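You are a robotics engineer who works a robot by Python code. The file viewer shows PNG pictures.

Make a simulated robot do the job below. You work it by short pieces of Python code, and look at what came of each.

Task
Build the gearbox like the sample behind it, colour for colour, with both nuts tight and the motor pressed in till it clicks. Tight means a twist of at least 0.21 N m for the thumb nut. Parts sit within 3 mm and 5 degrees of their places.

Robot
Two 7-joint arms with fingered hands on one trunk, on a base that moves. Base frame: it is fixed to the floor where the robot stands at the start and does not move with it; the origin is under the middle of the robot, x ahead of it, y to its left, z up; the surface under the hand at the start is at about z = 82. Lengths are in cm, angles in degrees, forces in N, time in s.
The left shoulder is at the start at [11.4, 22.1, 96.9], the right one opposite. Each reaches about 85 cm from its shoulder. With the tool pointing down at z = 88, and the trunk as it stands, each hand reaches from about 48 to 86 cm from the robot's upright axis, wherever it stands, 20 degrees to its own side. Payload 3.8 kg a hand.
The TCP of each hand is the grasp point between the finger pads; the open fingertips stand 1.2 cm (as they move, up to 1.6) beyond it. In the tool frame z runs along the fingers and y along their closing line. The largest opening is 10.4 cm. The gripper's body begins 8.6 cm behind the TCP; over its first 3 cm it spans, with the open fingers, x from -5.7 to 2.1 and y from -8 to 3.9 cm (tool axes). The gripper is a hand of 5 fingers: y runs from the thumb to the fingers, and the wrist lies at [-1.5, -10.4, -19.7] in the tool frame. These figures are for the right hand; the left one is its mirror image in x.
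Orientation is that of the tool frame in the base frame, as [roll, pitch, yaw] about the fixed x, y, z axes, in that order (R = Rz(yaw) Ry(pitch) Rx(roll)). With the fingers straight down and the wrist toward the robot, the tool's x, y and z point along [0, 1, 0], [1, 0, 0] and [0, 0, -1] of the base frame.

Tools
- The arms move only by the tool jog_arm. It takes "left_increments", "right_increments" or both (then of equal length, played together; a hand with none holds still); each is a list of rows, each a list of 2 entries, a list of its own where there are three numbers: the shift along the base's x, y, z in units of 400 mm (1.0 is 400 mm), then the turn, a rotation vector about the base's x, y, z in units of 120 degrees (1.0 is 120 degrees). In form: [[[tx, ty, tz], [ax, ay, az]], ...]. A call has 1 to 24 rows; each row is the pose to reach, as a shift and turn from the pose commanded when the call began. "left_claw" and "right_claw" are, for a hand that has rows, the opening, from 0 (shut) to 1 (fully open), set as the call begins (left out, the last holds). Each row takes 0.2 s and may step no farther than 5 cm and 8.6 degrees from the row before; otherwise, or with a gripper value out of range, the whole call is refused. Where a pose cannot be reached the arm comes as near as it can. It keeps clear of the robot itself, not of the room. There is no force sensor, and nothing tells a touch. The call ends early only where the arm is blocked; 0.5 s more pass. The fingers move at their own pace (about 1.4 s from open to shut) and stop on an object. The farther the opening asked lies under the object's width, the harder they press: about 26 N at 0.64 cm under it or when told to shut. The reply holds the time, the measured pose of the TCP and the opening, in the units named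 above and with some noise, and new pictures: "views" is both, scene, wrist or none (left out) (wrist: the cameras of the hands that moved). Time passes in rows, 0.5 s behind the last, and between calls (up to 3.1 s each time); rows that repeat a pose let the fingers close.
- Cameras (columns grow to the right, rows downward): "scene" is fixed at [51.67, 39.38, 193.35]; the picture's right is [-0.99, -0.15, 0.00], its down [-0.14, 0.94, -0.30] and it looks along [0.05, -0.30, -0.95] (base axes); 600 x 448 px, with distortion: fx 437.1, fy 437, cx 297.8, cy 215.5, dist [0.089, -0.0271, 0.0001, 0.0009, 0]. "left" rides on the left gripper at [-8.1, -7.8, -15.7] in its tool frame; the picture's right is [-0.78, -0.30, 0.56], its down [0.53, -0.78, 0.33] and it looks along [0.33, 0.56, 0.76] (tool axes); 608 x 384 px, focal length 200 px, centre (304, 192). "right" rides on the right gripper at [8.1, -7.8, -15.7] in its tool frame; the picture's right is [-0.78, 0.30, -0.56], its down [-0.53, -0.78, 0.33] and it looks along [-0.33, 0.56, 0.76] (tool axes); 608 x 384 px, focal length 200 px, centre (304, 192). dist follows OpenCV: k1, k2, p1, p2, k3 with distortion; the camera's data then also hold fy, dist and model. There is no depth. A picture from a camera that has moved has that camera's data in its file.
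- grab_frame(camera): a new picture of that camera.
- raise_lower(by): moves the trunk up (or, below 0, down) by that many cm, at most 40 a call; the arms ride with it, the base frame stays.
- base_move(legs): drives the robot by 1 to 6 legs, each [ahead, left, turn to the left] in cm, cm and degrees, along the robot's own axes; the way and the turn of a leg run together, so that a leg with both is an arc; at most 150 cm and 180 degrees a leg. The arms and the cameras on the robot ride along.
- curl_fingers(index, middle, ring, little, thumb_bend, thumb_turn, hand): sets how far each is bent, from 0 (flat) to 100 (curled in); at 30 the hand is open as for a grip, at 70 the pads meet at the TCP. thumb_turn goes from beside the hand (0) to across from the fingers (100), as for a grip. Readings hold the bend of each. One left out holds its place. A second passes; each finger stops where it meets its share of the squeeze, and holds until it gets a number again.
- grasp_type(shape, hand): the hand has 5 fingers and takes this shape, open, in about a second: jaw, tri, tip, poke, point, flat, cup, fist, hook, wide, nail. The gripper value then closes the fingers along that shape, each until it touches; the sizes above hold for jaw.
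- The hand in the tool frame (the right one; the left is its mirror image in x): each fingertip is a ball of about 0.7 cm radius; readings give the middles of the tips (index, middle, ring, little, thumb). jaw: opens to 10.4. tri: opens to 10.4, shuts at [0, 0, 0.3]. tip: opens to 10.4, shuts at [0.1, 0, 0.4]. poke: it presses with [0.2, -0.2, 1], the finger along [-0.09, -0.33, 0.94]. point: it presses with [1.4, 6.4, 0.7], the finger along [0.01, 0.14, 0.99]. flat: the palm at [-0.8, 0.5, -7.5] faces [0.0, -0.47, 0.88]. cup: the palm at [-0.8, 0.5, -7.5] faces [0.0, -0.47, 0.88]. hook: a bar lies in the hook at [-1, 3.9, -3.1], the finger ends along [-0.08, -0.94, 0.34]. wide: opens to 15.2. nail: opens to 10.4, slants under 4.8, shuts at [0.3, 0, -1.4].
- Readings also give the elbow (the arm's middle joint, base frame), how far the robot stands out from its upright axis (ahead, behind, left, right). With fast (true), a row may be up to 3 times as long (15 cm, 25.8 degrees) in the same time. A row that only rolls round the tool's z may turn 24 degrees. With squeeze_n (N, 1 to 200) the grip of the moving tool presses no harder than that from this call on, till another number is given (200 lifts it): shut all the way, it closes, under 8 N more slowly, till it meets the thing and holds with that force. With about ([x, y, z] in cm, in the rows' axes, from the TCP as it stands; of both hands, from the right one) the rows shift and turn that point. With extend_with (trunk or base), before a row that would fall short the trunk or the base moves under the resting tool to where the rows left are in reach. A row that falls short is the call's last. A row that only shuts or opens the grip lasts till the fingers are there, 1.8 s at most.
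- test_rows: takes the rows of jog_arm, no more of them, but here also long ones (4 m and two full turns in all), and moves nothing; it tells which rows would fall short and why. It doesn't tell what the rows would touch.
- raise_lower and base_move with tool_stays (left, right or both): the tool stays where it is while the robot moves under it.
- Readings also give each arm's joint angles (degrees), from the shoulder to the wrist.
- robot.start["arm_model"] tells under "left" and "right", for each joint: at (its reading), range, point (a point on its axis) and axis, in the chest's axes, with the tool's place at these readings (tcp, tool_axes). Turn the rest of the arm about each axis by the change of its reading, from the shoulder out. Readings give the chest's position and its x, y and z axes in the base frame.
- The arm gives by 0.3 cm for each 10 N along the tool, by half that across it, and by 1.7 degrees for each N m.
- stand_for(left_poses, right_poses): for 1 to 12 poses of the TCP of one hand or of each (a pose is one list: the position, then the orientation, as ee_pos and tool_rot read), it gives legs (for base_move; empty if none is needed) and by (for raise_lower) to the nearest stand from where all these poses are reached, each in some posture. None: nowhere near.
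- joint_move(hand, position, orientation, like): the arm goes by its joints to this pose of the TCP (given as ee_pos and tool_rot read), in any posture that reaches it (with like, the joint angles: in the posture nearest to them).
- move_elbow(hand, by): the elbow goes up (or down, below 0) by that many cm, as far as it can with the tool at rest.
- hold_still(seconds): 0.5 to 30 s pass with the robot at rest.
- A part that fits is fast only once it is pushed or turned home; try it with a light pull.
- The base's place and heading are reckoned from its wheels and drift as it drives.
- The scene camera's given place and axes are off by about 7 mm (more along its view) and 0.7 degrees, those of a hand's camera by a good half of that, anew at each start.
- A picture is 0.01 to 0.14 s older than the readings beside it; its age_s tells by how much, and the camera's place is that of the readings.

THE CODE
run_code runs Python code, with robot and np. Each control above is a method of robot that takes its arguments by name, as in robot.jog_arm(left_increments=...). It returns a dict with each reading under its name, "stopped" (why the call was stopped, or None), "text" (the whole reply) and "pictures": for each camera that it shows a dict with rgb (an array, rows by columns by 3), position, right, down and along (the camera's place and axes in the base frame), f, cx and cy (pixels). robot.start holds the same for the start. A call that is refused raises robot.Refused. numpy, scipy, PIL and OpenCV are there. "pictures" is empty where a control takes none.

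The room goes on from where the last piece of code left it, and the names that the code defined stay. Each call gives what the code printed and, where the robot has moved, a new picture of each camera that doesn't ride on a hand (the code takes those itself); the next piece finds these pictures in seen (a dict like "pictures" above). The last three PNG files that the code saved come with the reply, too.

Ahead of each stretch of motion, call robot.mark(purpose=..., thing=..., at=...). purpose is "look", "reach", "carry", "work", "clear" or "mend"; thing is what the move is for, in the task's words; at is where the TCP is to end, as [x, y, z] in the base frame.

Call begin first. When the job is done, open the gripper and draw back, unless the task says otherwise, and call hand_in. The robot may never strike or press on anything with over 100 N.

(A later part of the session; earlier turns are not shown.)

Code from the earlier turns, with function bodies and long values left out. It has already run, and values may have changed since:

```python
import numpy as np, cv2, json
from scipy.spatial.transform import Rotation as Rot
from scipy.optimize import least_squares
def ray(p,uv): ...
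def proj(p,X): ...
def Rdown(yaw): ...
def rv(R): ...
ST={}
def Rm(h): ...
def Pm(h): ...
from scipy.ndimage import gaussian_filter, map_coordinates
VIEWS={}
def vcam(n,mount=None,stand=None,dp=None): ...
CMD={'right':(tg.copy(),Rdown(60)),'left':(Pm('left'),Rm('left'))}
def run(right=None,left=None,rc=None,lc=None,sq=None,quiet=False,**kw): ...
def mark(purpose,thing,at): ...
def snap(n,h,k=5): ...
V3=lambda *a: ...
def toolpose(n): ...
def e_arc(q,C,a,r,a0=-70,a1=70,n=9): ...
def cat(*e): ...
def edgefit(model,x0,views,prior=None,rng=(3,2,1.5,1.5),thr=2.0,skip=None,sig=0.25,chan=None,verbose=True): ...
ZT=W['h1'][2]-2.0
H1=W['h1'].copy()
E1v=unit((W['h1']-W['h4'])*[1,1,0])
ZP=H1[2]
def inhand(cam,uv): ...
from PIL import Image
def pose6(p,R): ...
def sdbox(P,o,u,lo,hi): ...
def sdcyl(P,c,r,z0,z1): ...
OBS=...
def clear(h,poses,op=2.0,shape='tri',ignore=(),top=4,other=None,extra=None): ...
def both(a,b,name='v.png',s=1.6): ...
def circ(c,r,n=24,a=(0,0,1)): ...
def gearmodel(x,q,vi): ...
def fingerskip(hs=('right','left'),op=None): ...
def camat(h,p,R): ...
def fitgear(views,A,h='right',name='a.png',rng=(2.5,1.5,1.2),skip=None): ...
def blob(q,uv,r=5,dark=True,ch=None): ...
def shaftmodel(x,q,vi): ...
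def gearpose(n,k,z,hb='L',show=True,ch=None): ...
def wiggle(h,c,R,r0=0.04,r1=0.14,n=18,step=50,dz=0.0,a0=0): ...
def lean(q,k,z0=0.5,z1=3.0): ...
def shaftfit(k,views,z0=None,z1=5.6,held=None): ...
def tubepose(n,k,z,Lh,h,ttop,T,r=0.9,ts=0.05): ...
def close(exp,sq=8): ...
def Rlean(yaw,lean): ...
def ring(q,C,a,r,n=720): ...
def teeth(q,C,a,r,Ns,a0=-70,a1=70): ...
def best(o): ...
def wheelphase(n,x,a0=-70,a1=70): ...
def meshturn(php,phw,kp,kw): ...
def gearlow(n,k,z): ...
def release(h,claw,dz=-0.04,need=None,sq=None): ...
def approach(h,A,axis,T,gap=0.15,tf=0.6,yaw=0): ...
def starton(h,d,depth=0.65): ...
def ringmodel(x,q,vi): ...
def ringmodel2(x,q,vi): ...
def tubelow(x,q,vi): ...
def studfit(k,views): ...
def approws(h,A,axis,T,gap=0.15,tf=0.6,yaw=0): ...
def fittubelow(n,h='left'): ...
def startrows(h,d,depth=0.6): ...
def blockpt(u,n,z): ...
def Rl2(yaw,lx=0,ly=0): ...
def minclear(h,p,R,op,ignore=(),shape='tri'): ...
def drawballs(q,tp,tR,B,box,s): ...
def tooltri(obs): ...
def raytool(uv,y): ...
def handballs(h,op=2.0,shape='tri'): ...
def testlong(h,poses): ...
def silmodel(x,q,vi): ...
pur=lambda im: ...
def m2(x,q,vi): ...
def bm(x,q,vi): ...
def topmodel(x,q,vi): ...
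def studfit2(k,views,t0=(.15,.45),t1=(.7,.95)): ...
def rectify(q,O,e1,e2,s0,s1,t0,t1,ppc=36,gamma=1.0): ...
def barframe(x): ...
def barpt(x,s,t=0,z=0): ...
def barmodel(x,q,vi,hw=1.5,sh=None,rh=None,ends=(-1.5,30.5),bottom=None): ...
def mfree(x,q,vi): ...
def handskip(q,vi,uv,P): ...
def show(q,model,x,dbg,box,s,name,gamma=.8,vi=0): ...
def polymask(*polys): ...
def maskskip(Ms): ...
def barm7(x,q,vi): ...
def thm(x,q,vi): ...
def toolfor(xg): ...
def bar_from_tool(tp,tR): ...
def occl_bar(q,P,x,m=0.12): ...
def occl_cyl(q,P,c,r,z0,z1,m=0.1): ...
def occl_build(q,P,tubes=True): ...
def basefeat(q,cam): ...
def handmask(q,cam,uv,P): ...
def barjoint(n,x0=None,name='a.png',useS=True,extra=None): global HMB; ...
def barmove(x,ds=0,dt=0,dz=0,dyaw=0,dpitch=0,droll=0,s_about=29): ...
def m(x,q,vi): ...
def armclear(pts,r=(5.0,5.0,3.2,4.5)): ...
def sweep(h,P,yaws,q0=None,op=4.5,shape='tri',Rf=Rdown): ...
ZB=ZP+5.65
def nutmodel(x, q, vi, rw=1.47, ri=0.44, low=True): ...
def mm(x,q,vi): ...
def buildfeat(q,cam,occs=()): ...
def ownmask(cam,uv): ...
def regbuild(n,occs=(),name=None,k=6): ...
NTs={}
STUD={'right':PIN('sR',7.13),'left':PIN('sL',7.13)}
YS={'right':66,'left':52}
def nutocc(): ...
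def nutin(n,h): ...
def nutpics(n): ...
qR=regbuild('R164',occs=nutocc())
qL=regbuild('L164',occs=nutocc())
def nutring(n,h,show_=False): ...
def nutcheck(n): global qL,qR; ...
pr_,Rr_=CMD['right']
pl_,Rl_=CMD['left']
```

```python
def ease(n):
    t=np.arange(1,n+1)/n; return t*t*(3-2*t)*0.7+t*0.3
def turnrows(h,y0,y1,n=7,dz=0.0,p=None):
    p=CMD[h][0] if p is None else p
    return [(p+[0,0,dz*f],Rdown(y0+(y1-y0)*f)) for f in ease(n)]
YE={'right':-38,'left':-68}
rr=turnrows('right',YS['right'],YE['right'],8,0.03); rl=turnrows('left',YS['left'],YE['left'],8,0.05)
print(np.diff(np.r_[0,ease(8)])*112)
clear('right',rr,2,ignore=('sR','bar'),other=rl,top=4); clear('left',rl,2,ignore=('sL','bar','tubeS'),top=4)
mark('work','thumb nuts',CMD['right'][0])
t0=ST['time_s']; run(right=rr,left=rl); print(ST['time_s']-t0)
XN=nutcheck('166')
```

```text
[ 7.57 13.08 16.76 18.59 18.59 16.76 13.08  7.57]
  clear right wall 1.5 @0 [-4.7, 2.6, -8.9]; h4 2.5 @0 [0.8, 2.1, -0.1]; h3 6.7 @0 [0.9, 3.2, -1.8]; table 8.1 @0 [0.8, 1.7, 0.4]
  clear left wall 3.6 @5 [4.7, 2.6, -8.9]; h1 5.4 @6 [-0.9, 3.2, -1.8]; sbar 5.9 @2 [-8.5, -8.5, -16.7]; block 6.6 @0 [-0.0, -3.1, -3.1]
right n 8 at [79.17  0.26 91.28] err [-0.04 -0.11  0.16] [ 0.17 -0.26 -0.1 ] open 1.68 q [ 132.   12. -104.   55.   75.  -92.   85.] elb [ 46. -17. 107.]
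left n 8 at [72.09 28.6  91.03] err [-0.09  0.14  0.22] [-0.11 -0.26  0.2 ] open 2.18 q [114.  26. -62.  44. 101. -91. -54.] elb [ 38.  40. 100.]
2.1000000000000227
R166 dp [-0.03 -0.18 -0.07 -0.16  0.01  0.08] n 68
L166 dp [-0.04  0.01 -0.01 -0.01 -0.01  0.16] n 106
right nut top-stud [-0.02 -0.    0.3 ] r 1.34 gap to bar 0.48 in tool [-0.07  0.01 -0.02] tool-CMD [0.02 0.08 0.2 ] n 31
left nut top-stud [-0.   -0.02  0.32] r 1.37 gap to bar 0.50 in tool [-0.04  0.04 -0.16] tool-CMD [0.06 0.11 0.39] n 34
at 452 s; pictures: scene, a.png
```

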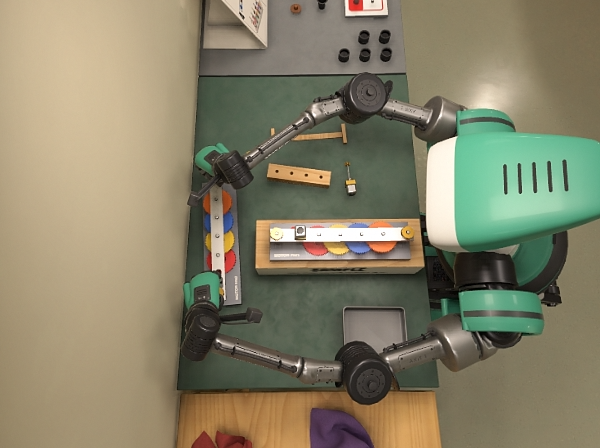

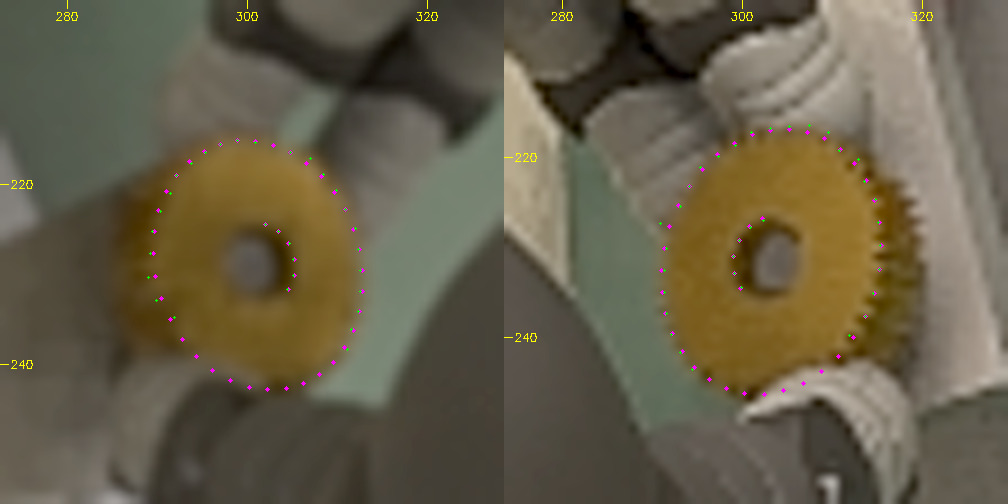

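```python
def back(dzR=0.0,dzL=0.0,claw=0.37,n=7,dxy=None):
    rr=[CMD['right']]+turnrows('right',YE['right'],YS['right'],n,dzR); rl=[CMD['left']]+turnrows('left',YE['left'],YS['left'],n,dzL)
    t0=ST['time_s']; run(right=rr,left=rl,rc=claw,lc=claw); print('dt',ST['time_s']-t0)
YS={'right':68,'left':50}
# open first, without moving, so the nuts are not turned back
t0=ST['time_s']; run(right=[CMD['right']],left=[CMD['left']],rc=0.37,lc=0.37); print(ST['time_s']-t0, ST['right_fingertips'][0],ST['left_fingertips'][0])
if min(ST['right_opening'],ST['left_opening'])>3.2:
    run(right=turnrows('right',YE['right'],YS['right'],7,0.18),left=turnrows('left',YE['left'],YS['left'],7,0.3))
XN=nutcheck('167')
```

```text
right n 1 at [79.12  0.28 91.23] err [-0.09 -0.09  0.11] [ 0.3  -0.11  0.3 ] open 3.91 q [ 132.   12. -104.   55.   75.  -92.   85.] elb [ 46. -17. 107.]
left n 1 at [72.22 28.46 90.94] err [ 0.04 -0.    0.13] [-0.06 -0.13  0.2 ] open 3.97 q [113.  26. -62.  45. 101. -90. -54.] elb [ 39.  40. 100.]
1.6999999999999886 [0.82, 2.72, 0.37] [-0.94, 2.66, 0.4]
right n 7 at [79.3   0.23 91.28] err [ 0.09 -0.14 -0.02] [ 0.13  0.06 -0.  ] open 3.91 q [120.  22. -78.  42. 108. -77. -39.] elb [ 48. -22. 102.]
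left n 7 at [72.01 28.59 91.34] err [-0.17  0.13  0.23] [-0.06 -0.08  0.2 ] open 3.97 q [ 120.   26.  -80.   73.   55. -103.   81.] elb [ 38.  40. 102.]
R167 dp [-0.19 -0.02 -0.04  0.03  0.02  0.09] n 143
L167 dp [-0.18 -0.06 -0.06 -0.01  0.07  0.06] n 110
right nut top-stud [ 0.01 -0.01  0.3 ] r 1.35 gap to bar 0.48 in tool [ 0.02  0.07 -0.03] tool-CMD [-0.   -0.06  0.  ] n 41
left nut top-stud [-0.   -0.    0.42] r 1.38 gap to bar 0.60 in tool [-0.04  0.01 -0.03] tool-CMD [0.   0.09 0.32] n 41
at 457 s; pictures: scene, a.png
```

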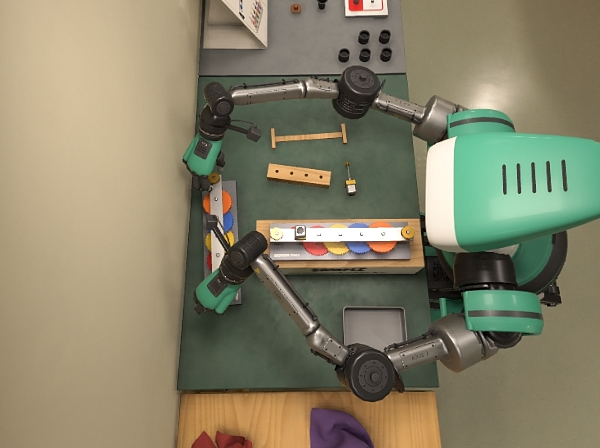

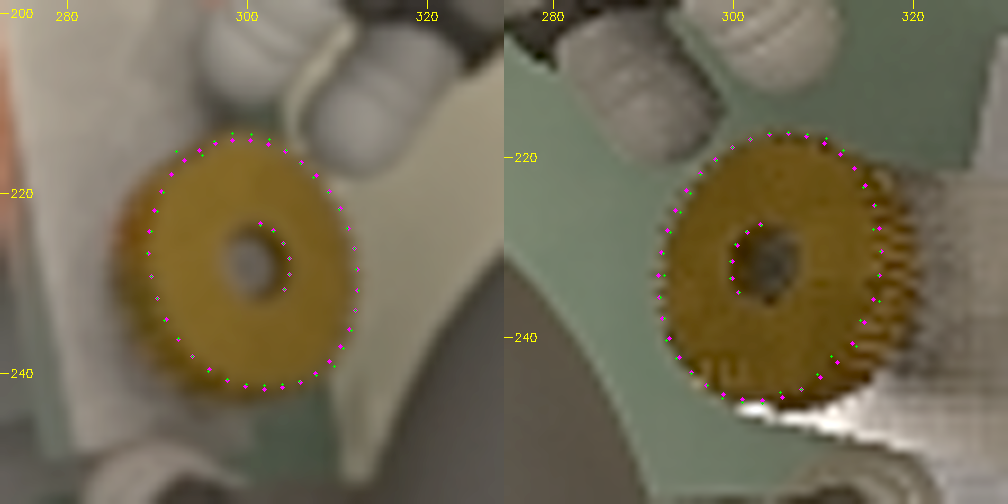

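```python
PN={h:CMD[h][0].copy() for h in ('right','left')}
PN['right']+= [0,0.03,0.03]; PN['left']+=[0.02,0.0,0.03]
def stroke(hands=('right','left'),adv=0.04,sq=12,n=7):
    kw={h:[CMD[h]]+[(PN[h]+[0,0,-adv*f],Rdown(YS[h]+(YE[h]-YS[h])*f)) for f in ease(n)] for h in hands}
    t0=ST['time_s']; r=run(**kw,rc=0 if 'right' in hands else None,lc=0 if 'left' in hands else None,sq=sq,quiet=True)
    for h in hands:
        PN[h]=PN[h]-[0,0,adv]
        print('  turn',h[0],'err',Pm(h)-CMD[h][0],np.degrees(rv(Rm(h)@CMD[h][1].T)),'open',ST[h+'_opening'],'tips',np.array(ST[h+'_fingertips'])[[0,1,4]].ravel().tolist(),'dt %.1f'%(ST['time_s']-t0))
    return r['stopped'] is None
def swing(hands=('right','left'),n=7,claw=0.37):
    kw={h:[CMD[h]]+[(PN[h],Rdown(YE[h]+(YS[h]-YE[h])*f)) for f in ease(n)] for h in hands}
    t0=ST['time_s']; r=run(**kw,rc=claw if 'right' in hands else None,lc=claw if 'left' in hands else None,quiet=True)
    print('  back',[(h[0],np.round(Pm(h)-CMD[h][0],2).tolist(),ST[h+'_opening']) for h in hands],'dt %.1f'%(ST['time_s']-t0))
    return r['stopped'] is None
for i in range(3):
    assert stroke(); assert swing()
XN=nutcheck('168')
```

```text
turn r err [-0.13 -0.08  0.03] [ 0.14  0.02 -0.1 ] open 1.88 tips [0.9, 1.83, 0.33, -0.86, 1.58, 0.35, -0.15, -1.84, 0.28] dt 2.7
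  turn l err [-0.18  0.11  0.21] [-0.33 -0.24 -0.  ] open 1.99 tips [-0.95, 1.63, 0.49, 0.89, 1.58, 0.43, -0.02, -1.87, 0.29] dt 2.7
  back [('r', [0.02, -0.03, 0.09], 3.7), ('l', [-0.08, 0.11, 0.14], 3.88)] dt 3.1
  turn r err [0.13 0.11 0.02] [ 0.19 -0.4  -0.  ] open 1.89 tips [0.86, 1.69, 0.46, -0.88, 1.61, 0.42, -0.03, -1.88, 0.27] dt 3.1
  turn l err [-0.04 -0.01  0.08] [-0.19 -0.08  0.2 ] open 1.99 tips [-0.87, 1.61, 0.38, 1.07, 1.6, 0.34, -0.03, -1.87, 0.36] dt 3.1
  back [('r', [-0.09, -0.11, 0.05], 3.86), ('l', [-0.06, 0.03, 0.19], 3.77)] dt 3.1
  turn r err [0.09 0.02 0.12] [ 0.16 -0.12  0.1 ] open 2.0 tips [0.94, 1.58, 0.46, -0.74, 1.61, 0.39, -0.12, -1.92, 0.36] dt 3.2
  turn l err [0.09 0.05 0.17] [-0.54 -0.   -0.1 ] open 1.97 tips [-0.95, 1.71, 0.39, 0.99, 1.5, 0.25, -0.04, -1.92, 0.29] dt 3.2
  back [('r', [0.08, 0.1, -0.09], 3.84), ('l', [-0.08, 0.16, -0.1], 3.76)] dt 3.1
R168 dp [-0.09  0.04 -0.    0.01  0.2   0.03] n 139
L168 dp [-0.2   0.03 -0.25 -0.06  0.39  0.25] n 109
right nut top-stud [ 0.   -0.01  0.24] r 1.35 gap to bar 0.42 in tool [-0.02 -0.02 -0.07] tool-CMD [-0.02  0.01 -0.01] n 42
left nut top-stud [-0.03 -0.    0.33] r 1.36 gap to bar 0.51 in tool [-0.04  0.02 -0.13] tool-CMD [-0.05  0.08  0.22] n 41
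at 475 s; pictures: scene, a.png
```

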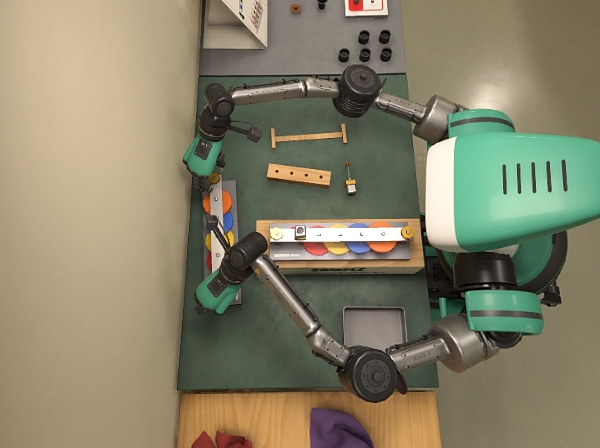

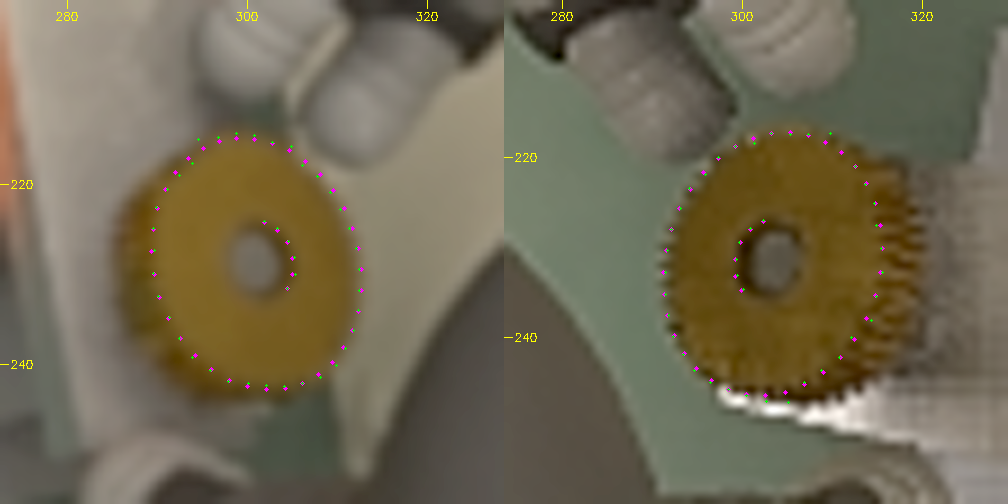

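```python
PN['right']+=[0,0,0.05]; PN['left']+=[0,0,0.08]
for i in range(4):
    assert stroke(adv=0.03); assert swing()
XN=nutcheck('169')
```

```text
turn r err [ 0.09  0.11 -0.12] [ 0.28  0.03 -0.2 ] open 2.03 tips [0.93, 1.57, 0.34, -0.91, 1.56, 0.33, 0.01, -1.87, 0.24] dt 3.0
  turn l err [ 0.02 -0.02  0.07] [-0.26  0.11  0.1 ] open 1.83 tips [-0.91, 1.64, 0.56, 0.9, 1.57, 0.41, 0.06, -1.87, 0.25] dt 3.0
  back [('r', [0.04, 0.03, -0.23], 3.79), ('l', [0.01, -0.06, -0.03], 3.9)] dt 3.3
  turn r err [-0.03  0.05 -0.01] [ 0.33  0.25 -0.2 ] open 1.88 tips [0.93, 1.47, 0.31, -0.94, 1.48, 0.41, 0.19, -1.87, 0.36] dt 3.1
  turn l err [-0.17  0.22 -0.02] [-0.15 -0.17 -0.  ] open 2.1 tips [-0.83, 1.53, 0.32, 0.94, 1.73, 0.44, -0.2, -1.81, 0.31] dt 3.1
  back [('r', [-0.1, -0.03, -0.01], 3.81), ('l', [-0.04, 0.11, 0.11], 3.69)] dt 3.1
  turn r err [ 0.08  0.09 -0.03] [ 0.06  0.08 -0.1 ] open 1.98 tips [0.9, 1.58, 0.41, -0.89, 1.61, 0.46, 0.0, -1.91, 0.27] dt 2.9
  turn l err [0.07 0.09 0.12] [-0.19 -0.07 -0.4 ] open 1.84 tips [-0.91, 1.63, 0.42, 0.96, 1.47, 0.49, 0.06, -1.8, 0.27] dt 2.9
  back [('r', [-0.03, -0.01, 0.04], 3.79), ('l', [-0.01, 0.1, 0.19], 3.75)] dt 3.1
  turn r err [ 0.13 -0.01 -0.02] [ 0.36 -0.03 -0.1 ] open 1.78 tips [0.86, 1.54, 0.36, -0.89, 1.44, 0.43, -0.05, -1.89, 0.29] dt 2.8
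  turn l err [-0.05  0.11  0.05] [-0.39  0.17  0.  ] open 1.89 tips [-0.96, 1.74, 0.37, 0.86, 1.56, 0.36, -0.01, -1.77, 0.35] dt 2.8
  back [('r', [0.06, -0.06, -0.13], 3.89), ('l', [-0.0, 0.09, 0.1], 3.81)] dt 3.4
R169 dp [-0.11  0.01 -0.1   0.04  0.11  0.05] n 139
L169 dp [-0.18  0.1  -0.2   0.04  0.11  0.08] n 108
right nut top-stud [-0.    0.01  0.06] r 1.36 gap to bar 0.24 in tool [-0.08  0.1   0.01] tool-CMD [-0.13 -0.06 -0.03] n 41
left nut top-stud [ 0.   -0.    0.16] r 1.39 gap to bar 0.34 in tool [-0.02 -0.05  0.07] tool-CMD [0.04 0.12 0.29] n 41
at 500 s; pictures: scene, a.png
```

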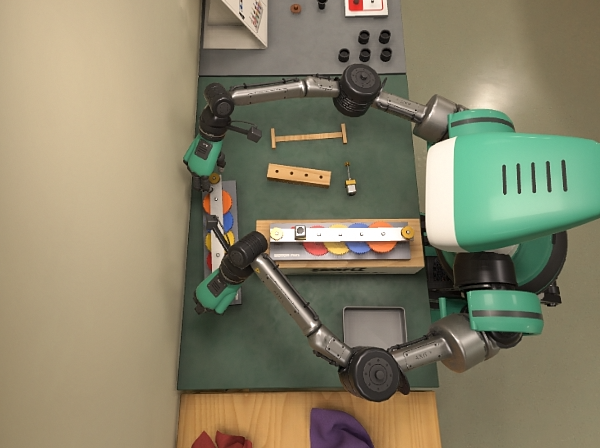

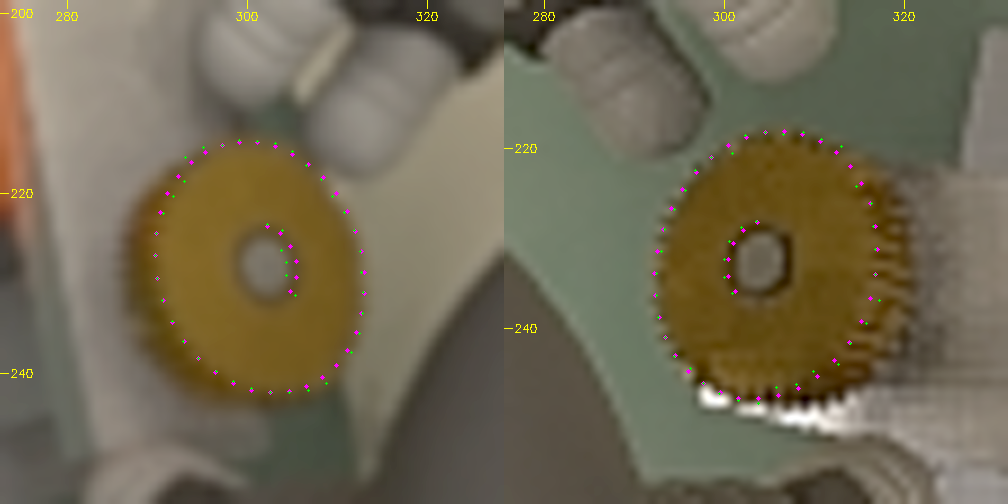

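```python
for i in range(3):
    assert stroke(adv=0.03); assert swing()
XN=nutcheck('170')
```

```text
turn r err [-0.08  0.06 -0.09] [ 0.17 -0.26 -0.1 ] open 2.14 tips [0.83, 1.74, 0.26, -0.75, 1.6, 0.45, 0.03, -1.84, 0.29] dt 3.1
  turn l err [-0.1   0.11  0.07] [-0.33 -0.24  0.1 ] open 1.92 tips [-0.98, 1.61, 0.42, 0.91, 1.57, 0.47, -0.02, -1.76, 0.31] dt 3.1
  back [('r', [-0.04, -0.01, -0.07], 3.96), ('l', [-0.12, 0.08, 0.13], 3.91)] dt 3.1
  turn r err [ 0.06 -0.07 -0.2 ] [-0.23 -0.46 -0.  ] open 1.87 tips [0.87, 1.57, 0.48, -0.82, 1.44, 0.31, -0.16, -1.87, 0.23] dt 2.7
  turn l err [-0.08  0.13  0.12] [-0.32 -0.02 -0.1 ] open 1.9 tips [-0.89, 1.64, 0.44, 0.94, 1.71, 0.42, -0.14, -1.75, 0.31] dt 2.7
  back [('r', [0.06, 0.05, 0.01], 3.82), ('l', [-0.02, 0.14, 0.07], 3.83)] dt 3.1
  turn r err [ 0.17  0.09 -0.06] [-0.05 -0.22 -0.5 ] open 1.98 tips [0.8, 1.63, 0.47, -0.86, 1.77, 0.4, 0.01, -1.91, 0.3] dt 3.0
  turn l err [-0.05  0.15  0.13] [-0.28 -0.11 -0.1 ] open 2.07 tips [-0.96, 1.7, 0.5, 0.88, 1.62, 0.32, -0.13, -1.86, 0.26] dt 3.0
  back [('r', [0.13, -0.05, -0.14], 3.84), ('l', [-0.05, 0.11, 0.08], 3.84)] dt 3.1
R170 dp [-0.07  0.05 -0.03  0.09  0.24  0.02] n 140
L170 dp [-0.18  0.08 -0.2   0.21  0.08  0.03] n 108
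right nut top-stud [ 0.01  0.   -0.07] r 1.36 gap to bar 0.11 in tool [-0.16  0.   -0.07] tool-CMD [-0.15  0.06 -0.15] n 41
left nut top-stud [-0.04 -0.    0.04] r 1.36 gap to bar 0.22 in tool [-0.02  0.   -0.02] tool-CMD [-0.03  0.08  0.17] n 42
at 518 s; pictures: scene, a.png
```

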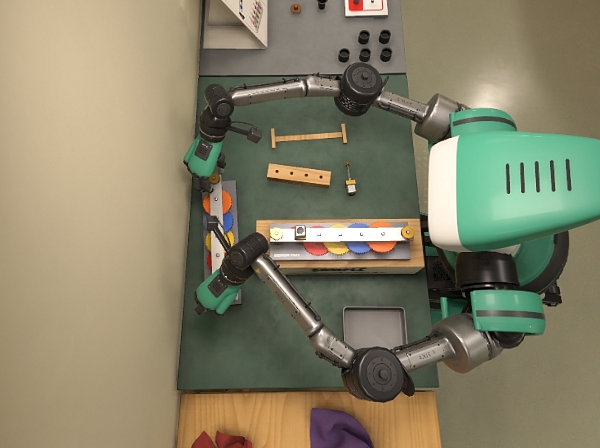

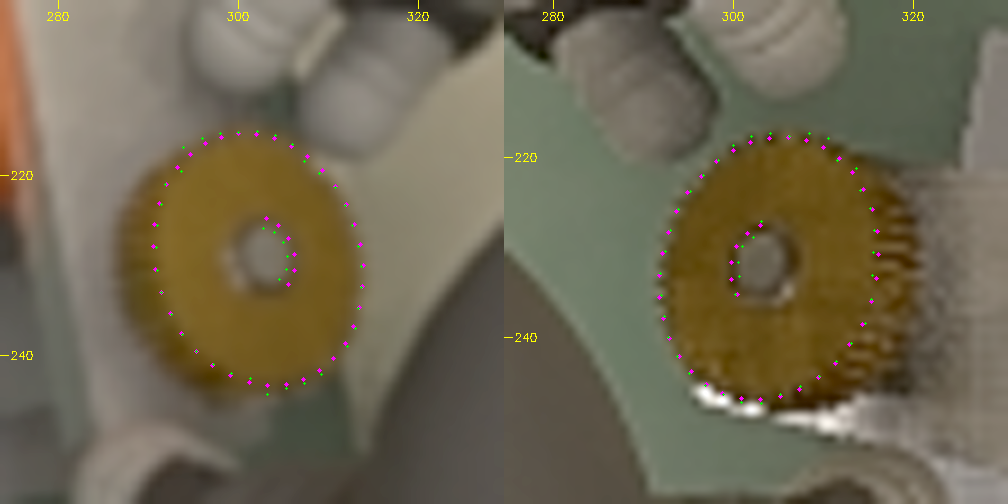

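```python
def meanstate(k=8):
    """average the noisy readings of a few frames, robot still"""
    acc={}
    for i in range(k):
        r=robot.grab_frame(camera='scene')
        for key in ('right_ee_pos','left_ee_pos','right_tool_rot','left_tool_rot','right_fingertips','left_fingertips','right_opening','left_opening'):
            if key in r: acc.setdefault(key,[]).append(np.array(r[key],float))
    return {k_:np.mean(v,0) for k_,v in acc.items()}
print(meanstate(2).keys())
print(np.round(ST['right_joint angles']),np.round(ST['left_joint angles']),ST['right_elbow'],ST['left_elbow'])
PN['right']+=[0.04,0,0.04]
assert stroke(adv=0.03)
XN=nutcheck('171')
```

```text
dict_keys([])
[122.  23. -86.  42. 114. -75. -40.] [127.  26. -92.  74.  65. -97.  85.] [47.5, -22.36, 103.21] [37.43, 39.91, 105.18]
  turn r err [ 0.16  0.   -0.09] [-0.15 -0.52 -0.  ] open 2.15 tips [0.92, 1.6, 0.41, -1.05, 1.68, 0.26, -0.09, -1.89, 0.25] dt 2.7
  turn l err [-0.13 -0.12 -0.  ] [-0.35  0.07  0.  ] open 1.77 tips [-0.92, 1.51, 0.35, 0.95, 1.51, 0.42, 0.02, -1.92, 0.23] dt 2.7
R171 dp [ 0.02 -0.04  0.04  0.02  0.18  0.32] n 67
L171 dp [-0.06  0.   -0.05  0.07 -0.09  0.15] n 105
right nut top-stud [-0.08 -0.01 -0.19] r 1.36 gap to bar -0.01 in tool [-0.19  0.02  0.21] tool-CMD [-0.02  0.16 -0.  ] n 31
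left nut top-stud [-0.   -0.02 -0.14] r 1.36 gap to bar 0.04 in tool [ 0.   -0.06 -0.04] tool-CMD [ 0.04 -0.   -0.  ] n 30
at 520 s; pictures: scene, a.png
```

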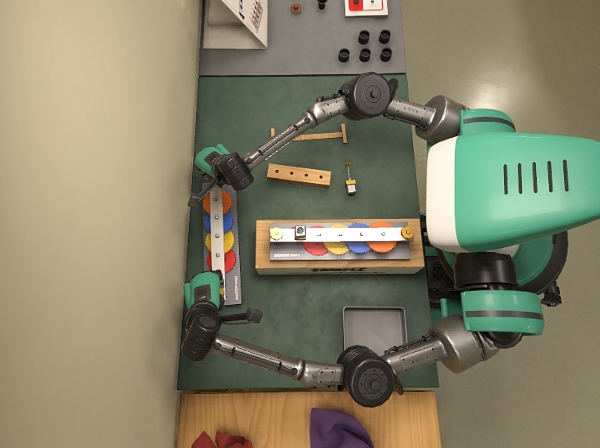

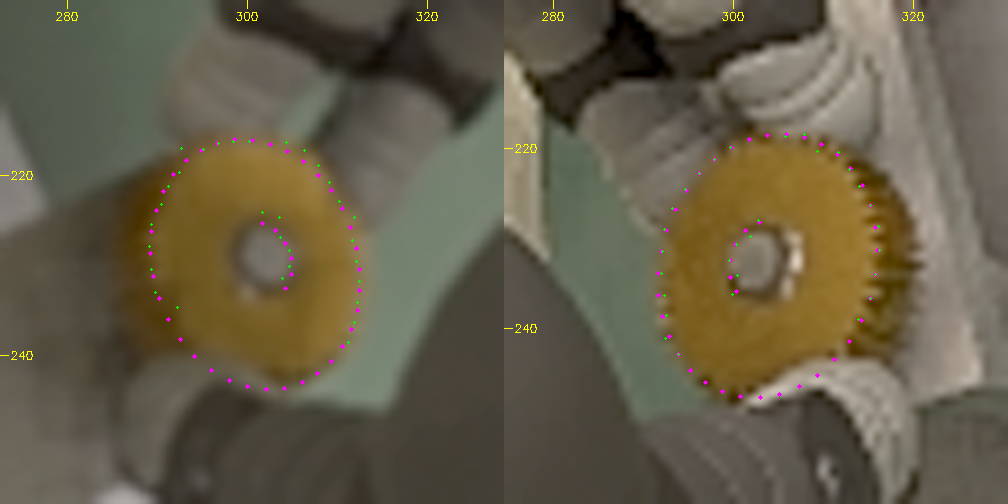

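```python
def windup(n,hands=('right','left'),k=10):
    for h in hands:
        nn=h[0].upper()+n; snap(nn,h,k); tp,tR=toolpose(nn); w=np.degrees(rv(tR@CMD[h][1].T))
        print(h,'tool-CMD',tp-CMD[h][0],'rot',w,'=> twist ~%.2f N m'%(w[2]/1.7))
for nn,h in (('R171','right'),('L171','left')):
    dp=VIEWS[nn]['dp'].copy(); VIEWS[nn]['dp']=np.zeros(6); tp,tR=toolpose(nn); print('free-running',np.degrees(rv(tR@CMD[h][1].T))); VIEWS[nn]['dp']=dp
assert swing(); assert stroke(adv=0.01,sq=24)
windup('172'); XN=nutcheck('172')
```

```text
free-running [-0.09 -0.4   0.16]
free-running [-0.32  0.16  0.03]
  back [('r', [-0.09, 0.11, -0.07], 3.94), ('l', [-0.08, -0.02, 0.22], 3.85)] dt 3.4
  turn r err [ 0.01  0.19 -0.09] [-0.28 -0.03 -0.1 ] open 1.81 tips [0.9, 1.51, 0.28, -0.85, 1.54, 0.25, -0.12, -1.78, 0.29] dt 2.7
  turn l err [-0.11  0.12  0.02] [-0.58  0.09 -0.3 ] open 1.78 tips [-0.92, 1.58, 0.3, 0.92, 1.66, 0.41, 0.05, -1.81, 0.29] dt 2.7
right tool-CMD [-0.02  0.11 -0.09] rot [-0.35 -0.05 -0.01] => twist ~-0.00 N m
left tool-CMD [ 0.1   0.24 -0.02] rot [-0.29  0.13 -0.19] => twist ~-0.11 N m
R172 dp [-0.02 -0.08 -0.05 -0.13  0.03  0.2 ] n 66
L172 dp [ 0.06 -0.09 -0.01  0.14  0.01  0.11] n 105
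right nut top-stud [-0.04 -0.   -0.16] r 1.36 gap to bar 0.02 in tool [-0.19  0.03  0.13] tool-CMD [ 0.01  0.16 -0.04] n 29
left nut top-stud [-0.   -0.02 -0.17] r 1.36 gap to bar 0.01 in tool [-0.03  0.05 -0.02] tool-CMD [ 0.03  0.12 -0.01] n 29
at 527 s; pictures: scene, a.png
```

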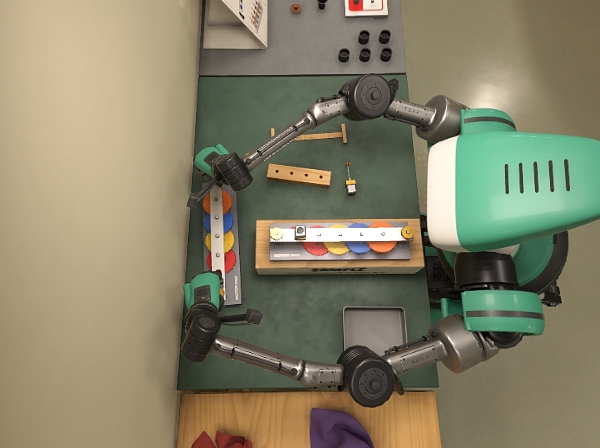

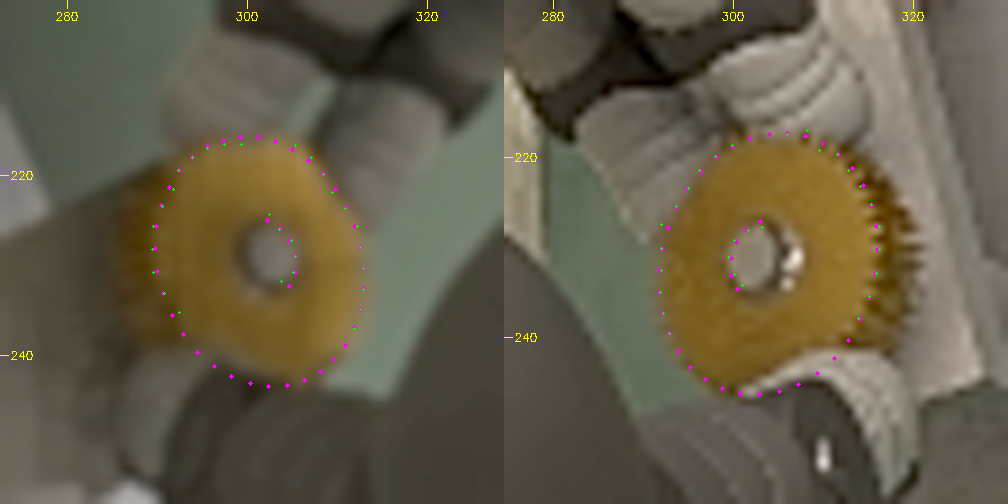

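```python
assert swing(); assert stroke(adv=0.01,sq=24)
windup('173'); XN=nutcheck('173')
```

```text
back [('r', [-0.12, -0.01, 0.04], 3.87), ('l', [-0.08, 0.06, -0.06], 3.95)] dt 3.2
  turn r err [ 0.01  0.09 -0.  ] [ 0.24 -0.18  0.1 ] open 1.68 tips [0.98, 1.55, 0.39, -1.02, 1.49, 0.39, 0.01, -1.69, 0.28] dt 2.7
  turn l err [0.02 0.03 0.05] [-0.59 -0.13  0.4 ] open 1.8 tips [-0.68, 1.48, 0.35, 0.94, 1.44, 0.22, -0.75, -1.69, 0.3] dt 2.7
right tool-CMD [-0.08 -0.05 -0.01] rot [ 0.17 -0.15  0.13] => twist ~0.07 N m
left tool-CMD [0.06 0.2  0.01] rot [-0.57 -0.13  0.48] => twist ~0.28 N m
R173 dp [-0.12 -0.1  -0.06 -0.19 -0.02  0.12] n 68
L173 dp [-0.11 -0.08  0.03  0.05 -0.02  0.14] n 106
right nut top-stud [-0.01 -0.   -0.14] r 1.33 gap to bar 0.04 in tool [-0.1   0.05  0.12] tool-CMD [-0.03  0.1  -0.02] n 27
left nut top-stud [-0.   -0.01 -0.16] r 1.36 gap to bar 0.02 in tool [-0.15 -0.02  0.05] tool-CMD [0.17 0.1  0.09] n 29
at 532 s; pictures: scene, a.png
```

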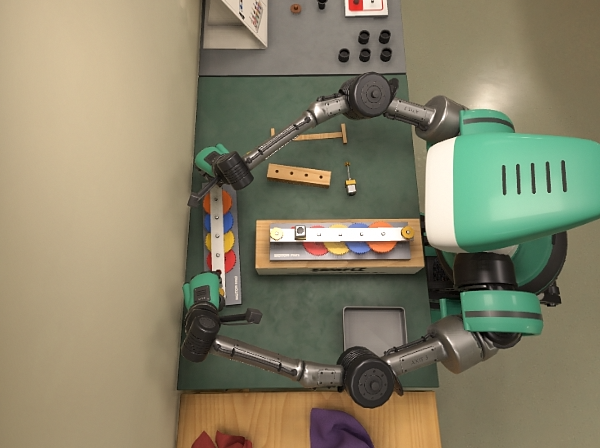

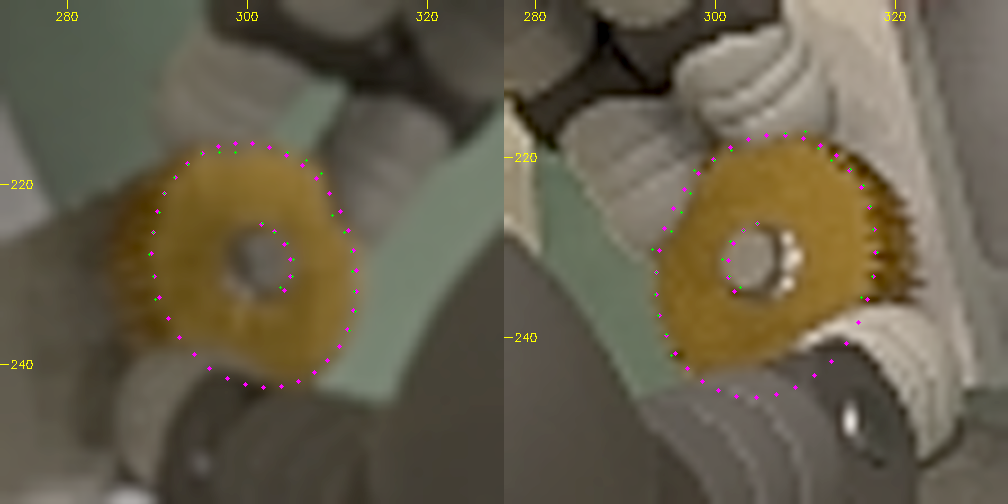

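```python
YS['left']=-25
assert swing(); assert stroke(adv=0.0,sq=32)
windup('174'); XN=nutcheck('174')
```

```text
back [('r', [0.01, 0.07, -0.0], 3.8), ('l', [-0.11, -0.09, -0.03], 4.06)] dt 3.1
  turn r err [-0.09 -0.07 -0.09] [ 0.18 -0.26  0.2 ] open 1.5 tips [0.94, 1.51, 0.36, -1.0, 1.31, 0.32, -0.65, -1.63, 0.16] dt 2.9
  turn l err [-0.13 -0.06  0.13] [-0.48  0.13  0.2 ] open 1.71 tips [-0.81, 1.35, 0.34, 0.99, 1.47, 0.34, -0.64, -1.61, 0.18] dt 2.9
right tool-CMD [-0.05 -0.07 -0.14] rot [ 0.07 -0.35  0.22] => twist ~0.13 N m
left tool-CMD [-0.17  0.01  0.09] rot [-0.27  0.05  0.25] => twist ~0.15 N m
R174 dp [ 0.04 -0.07 -0.12 -0.18  0.14  0.12] n 67
L174 dp [ 0.02 -0.07  0.03  0.1   0.03  0.15] n 104
right nut top-stud [-0.01 -0.   -0.2 ] r 1.37 gap to bar -0.02 in tool [ 0.06 -0.01  0.21] tool-CMD [-0.08 -0.06  0.01] n 22
left nut top-stud [-0.   -0.   -0.17] r 1.35 gap to bar 0.01 in tool [ 0.26 -0.08  0.06] tool-CMD [-0.19 -0.1   0.09] n 29
at 538 s; pictures: scene, a.png
```

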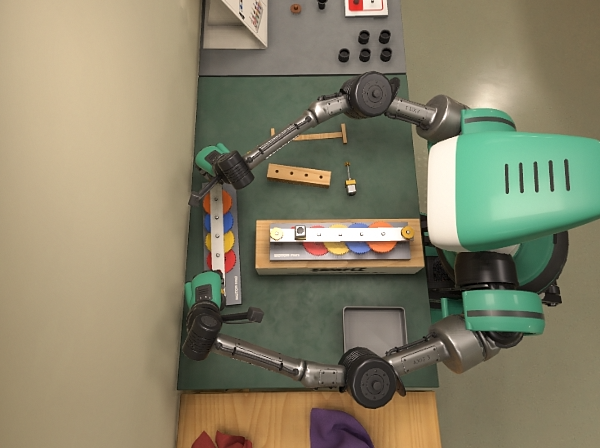

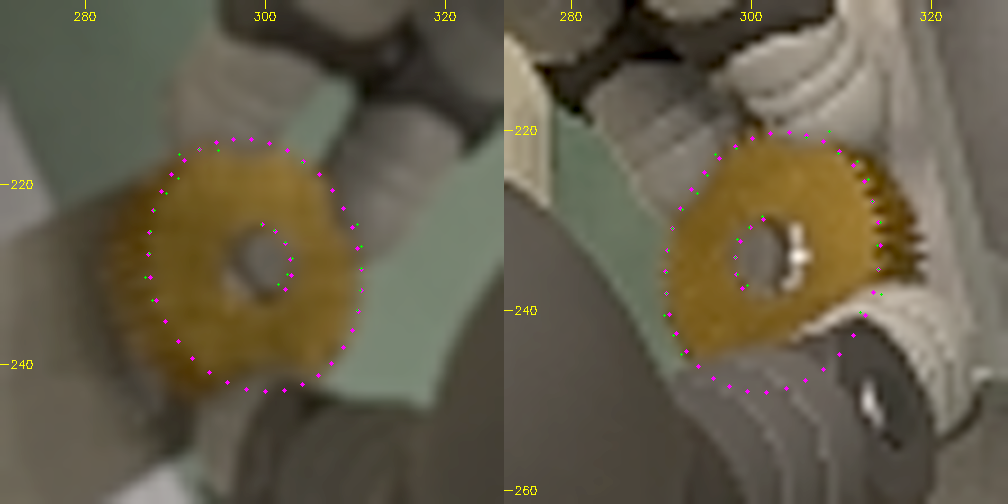

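```python
def relpose(n0,n1,pts3=None,name=None):
    """camera motion between two views from tracked static features (depth from the scene model)"""
    q0,q1=vcam(n0),vcam(n1); cam=n0[0]
    g0=cv2.cvtColor(q0['rgb'],cv2.COLOR_RGB2GRAY); g1=cv2.cvtColor(q1['rgb'],cv2.COLOR_RGB2GRAY)
    Y,X=np.mgrid[0:384,0:608]; mk=(~inhand(cam,np.c_[X.ravel(),Y.ravel()]).reshape(384,608)).astype(np.uint8); mk=cv2.erode(mk,np.ones((21,21),np.uint8))
    p0=cv2.goodFeaturesToTrack(g0,400,0.005,6,mask=mk); p1,st,er=cv2.calcOpticalFlowPyrLK(g0,g1,p0,None,winSize=(13,13),maxLevel=2)
    p0=p0[st[:,0]==1,0]; p1=p1[st[:,0]==1,0]
    P=[]
    for u in p0:
        o,d=ray(q0,u); t=3.0
        for it in range(60):
            Xp=(o+t*d)[None]; s=min(min(OBS[k](Xp)[0] for k in ('block','splate','sbar','wall','table','bar','rack')),sdbox(Xp,V3(*H1[:2],0),E1v,(-21.56,-4.5,ZT),(11.4,4.5,ZP+1.5))[0])
            if s<0.05 or t>150: break
            t+=s
        P.append(o+t*d)
    P=np.array(P); ok=np.linalg.norm(P-q0['position'],axis=1)<70; P,p0,p1=P[ok],p0[ok],p1[ok]
    tp,tR=toolpose(n0)
    def f(x):
        D=Rot.from_rotvec(np.radians(x[3:])).as_matrix(); return (proj(q0,(P-tp-x[:3])@D+tp)-p1).ravel()
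    so=least_squares(f,np.zeros(6),loss='cauchy',f_scale=.2); sd=np.sqrt(np.diag(np.linalg.inv(so.jac.T@so.jac)))*.15
    print(n0,'->',n1,'shift',so.x[:3],'rot',np.round(so.x[3:],3).tolist(),'sd',np.round(sd[3:],3).tolist(),'n',len(P),'med %.2f'%np.median(np.abs(so.fun))); return so.x
for h in ('right','left'): snap(h[0].upper()+'175',h,10)
run(right=[CMD['right']],left=[CMD['left']],rc=0.37,lc=0.37)
for h in ('right','left'): snap(h[0].upper()+'176',h,10)
for c in 'RL':
    relpose(c+'174',c+'175'); x=relpose(c+'175',c+'176'); print(c,'twist %.2f N m'%(-x[5]/1.7))
for h in ('right','left'):
    c=h[0].upper(); print(c,[np.round(np.degrees(rv(toolpose(c+n)[1]@CMD[h][1].T)),2).tolist() for n in ('175','176')])
both(vcam('R176'),vcam('L176'),s=1.8)
```

```text
right n 1 at [79.19  0.51 91.11] err [-0.06  0.11  0.07] [ 0.18 -0.26  0.2 ] open 3.84 q [ 137.   11. -115.   55.   85.  -86.   86.] elb [ 46. -17. 109.]
left n 1 at [72.1  28.55 90.71] err [-0.1   0.09 -0.13] [-0.35  0.07  0.3 ] open 4.0 q [117.  27. -73.  45. 111. -87. -55.] elb [ 38.  41. 101.]
R174 -> R175 shift [ 0.01 -0.01  0.02] rot [0.026, -0.025, 0.012] sd [0.021, 0.026, 0.012] n 151 med 0.12
R175 -> R176 shift [0.04 0.15 0.03] rot [0.098, 0.26, 0.016] sd [0.025, 0.032, 0.012] n 158 med 0.16
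R twist -0.01 N m
L174 -> L175 shift [-0.  0. -0.] rot [-0.001, 0.0, 0.001] sd [0.008, 0.006, 0.005] n 297 med 0.00
L175 -> L176 shift [ 0.16  0.14 -0.05] rot [0.157, -0.04, 0.134] sd [0.014, 0.012, 0.011] n 290 med 0.28
L twist -0.08 N m
R [[0.07, -0.35, 0.22], [0.3, -0.15, 0.23]]
L [[-0.27, 0.05, 0.25], [-0.24, 0.0, 0.39]]
at 540 s; pictures: scene, v.png
```

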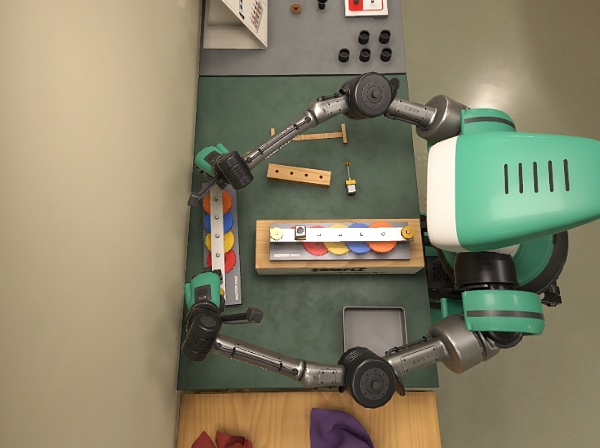

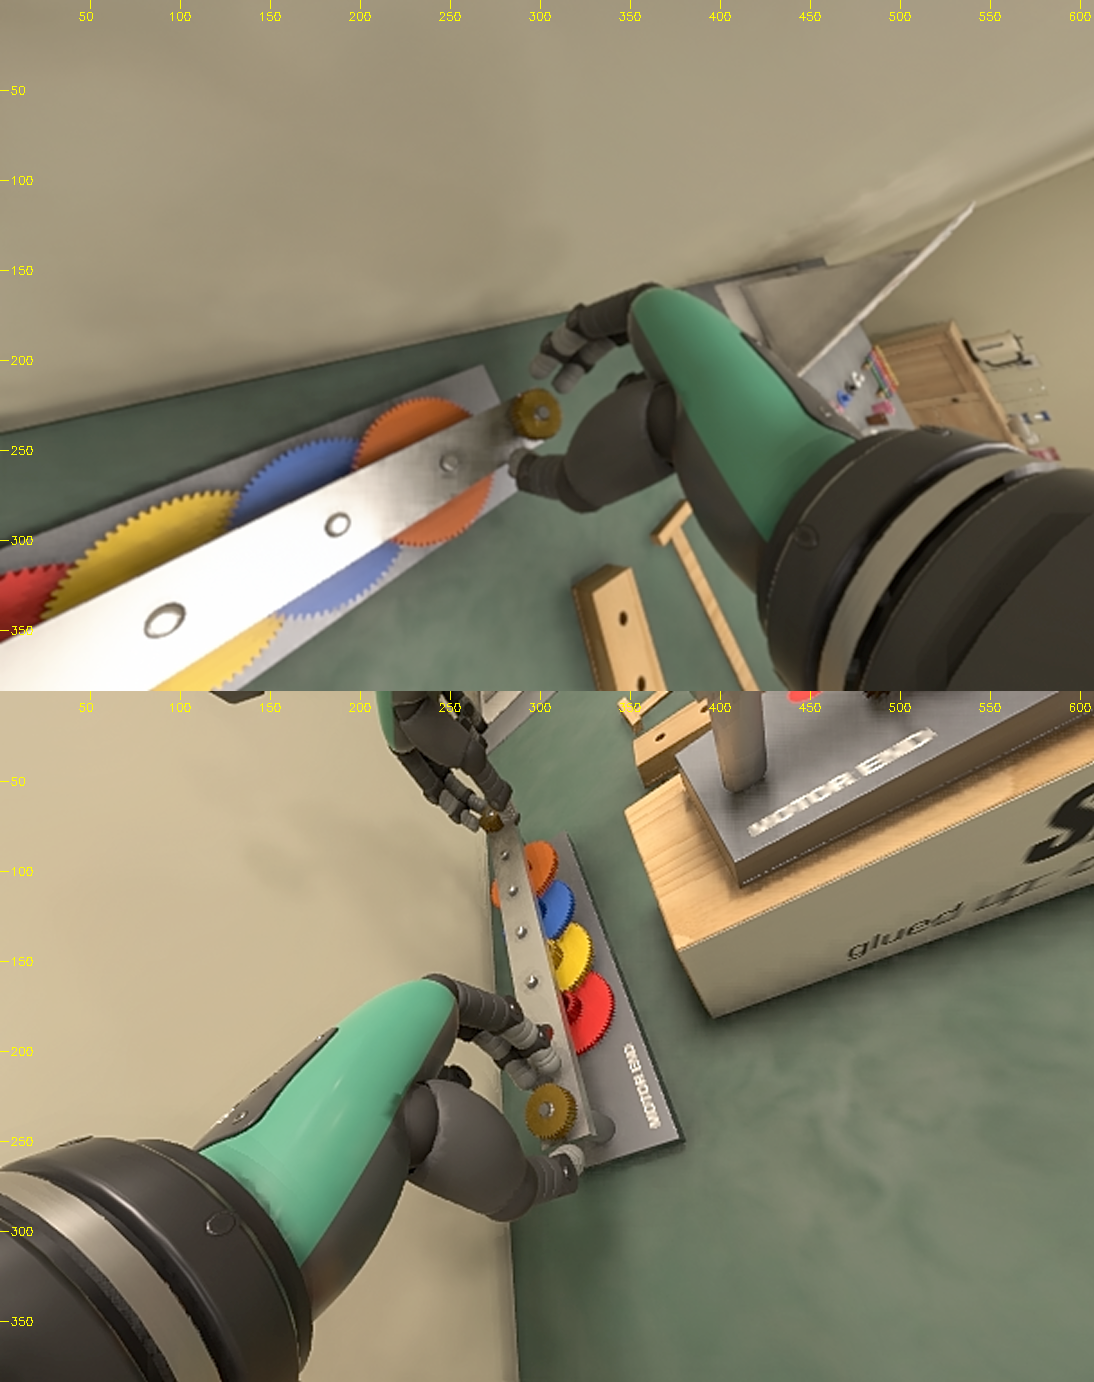

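```python
def knurl(n,h,ang=None,N=None,ztop=None):
    q=vcam(n); C=STUD[h].copy(); C[2]=ZB+1.3 if ztop is None else ztop
    # refine centre on the rim
    def m(x,q,vi): return e_arc(q,V3(x[0],x[1],C[2]),[0,0,1],x[2],0,350,48)
    x,sd,dbg=edgefit(m,np.r_[C[:2],1.38],[q],thr=1,rng=(2,1.2,1),skip=fingerskip((h,)),verbose=False,prior=lambda x:(x[2]-1.37)/.02); C[:2]=x[:2]
    th=np.radians(np.arange(0,360,.5)); out=[]
    for r in (1.33,1.40,1.47):
        P=C+r*np.c_[np.cos(th),np.sin(th),0*th]; uv=proj(q,P); out.append(map_coordinates(q['flt'][...,0],[uv[:,1],uv[:,0]],order=3))
    s=np.mean(out,0); from scipy.ndimage import gaussian_filter1d as gf
    s=s-gf(s,9,mode='wrap'); Ns=np.arange(24,60); Z=np.array([(s*np.exp(-1j*k*th)).mean() for k in Ns])
    k=np.abs(Z).argmax() if N is None else N-24
    print(n,'N',Ns[k],'amp %.2f'%abs(Z[k]),'next',np.round(np.sort(np.abs(Z))[-3:-1],2),'phase %.1f deg'%((-np.degrees(np.angle(Z[k]))/Ns[k])%(360/Ns[k])))
    return rectify(q,C,V3(1,0,0),V3(0,1,0),-2,2,-2,2,70,gamma=.7)
for n in ('R176','L176'): regbuild(n,occs=nutocc())
ims=[knurl(n,'left') for n in ('L171','L172','L173','L174','L176')]
ims2=[knurl(n,'right') for n in ('R171','R172','R173','R174','R176')]
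Image.fromarray(np.vstack([np.hstack(ims),np.hstack(ims2)])).save('a.png')
```

```text
R176 dp [ 0.04 -0.07 -0.1  -0.16  0.29  0.05] n 67
L176 dp [-0.   -0.07 -0.12  0.09  0.06  0.17] n 102
L171 N 40 amp 2.40 next [1.53 1.95] phase 0.8 deg
L172 N 40 amp 2.31 next [1.76 2.24] phase 7.9 deg
L173 N 39 amp 2.33 next [1.43 1.55] phase 5.6 deg
L174 N 37 amp 1.90 next [1.43 1.73] phase 8.5 deg
L176 N 40 amp 2.87 next [2.  2.3] phase 0.6 deg
R171 N 27 amp 0.33 next [0.23 0.29] phase 4.3 deg
R172 N 26 amp 0.34 next [0.18 0.19] phase 2.5 deg
R173 N 26 amp 0.25 next [0.19 0.24] phase 3.8 deg
R174 N 25 amp 0.33 next [0.21 0.26] phase 12.8 deg
R176 N 24 amp 0.26 next [0.16 0.22] phase 1.3 deg
at 540 s; pictures: a.png
```

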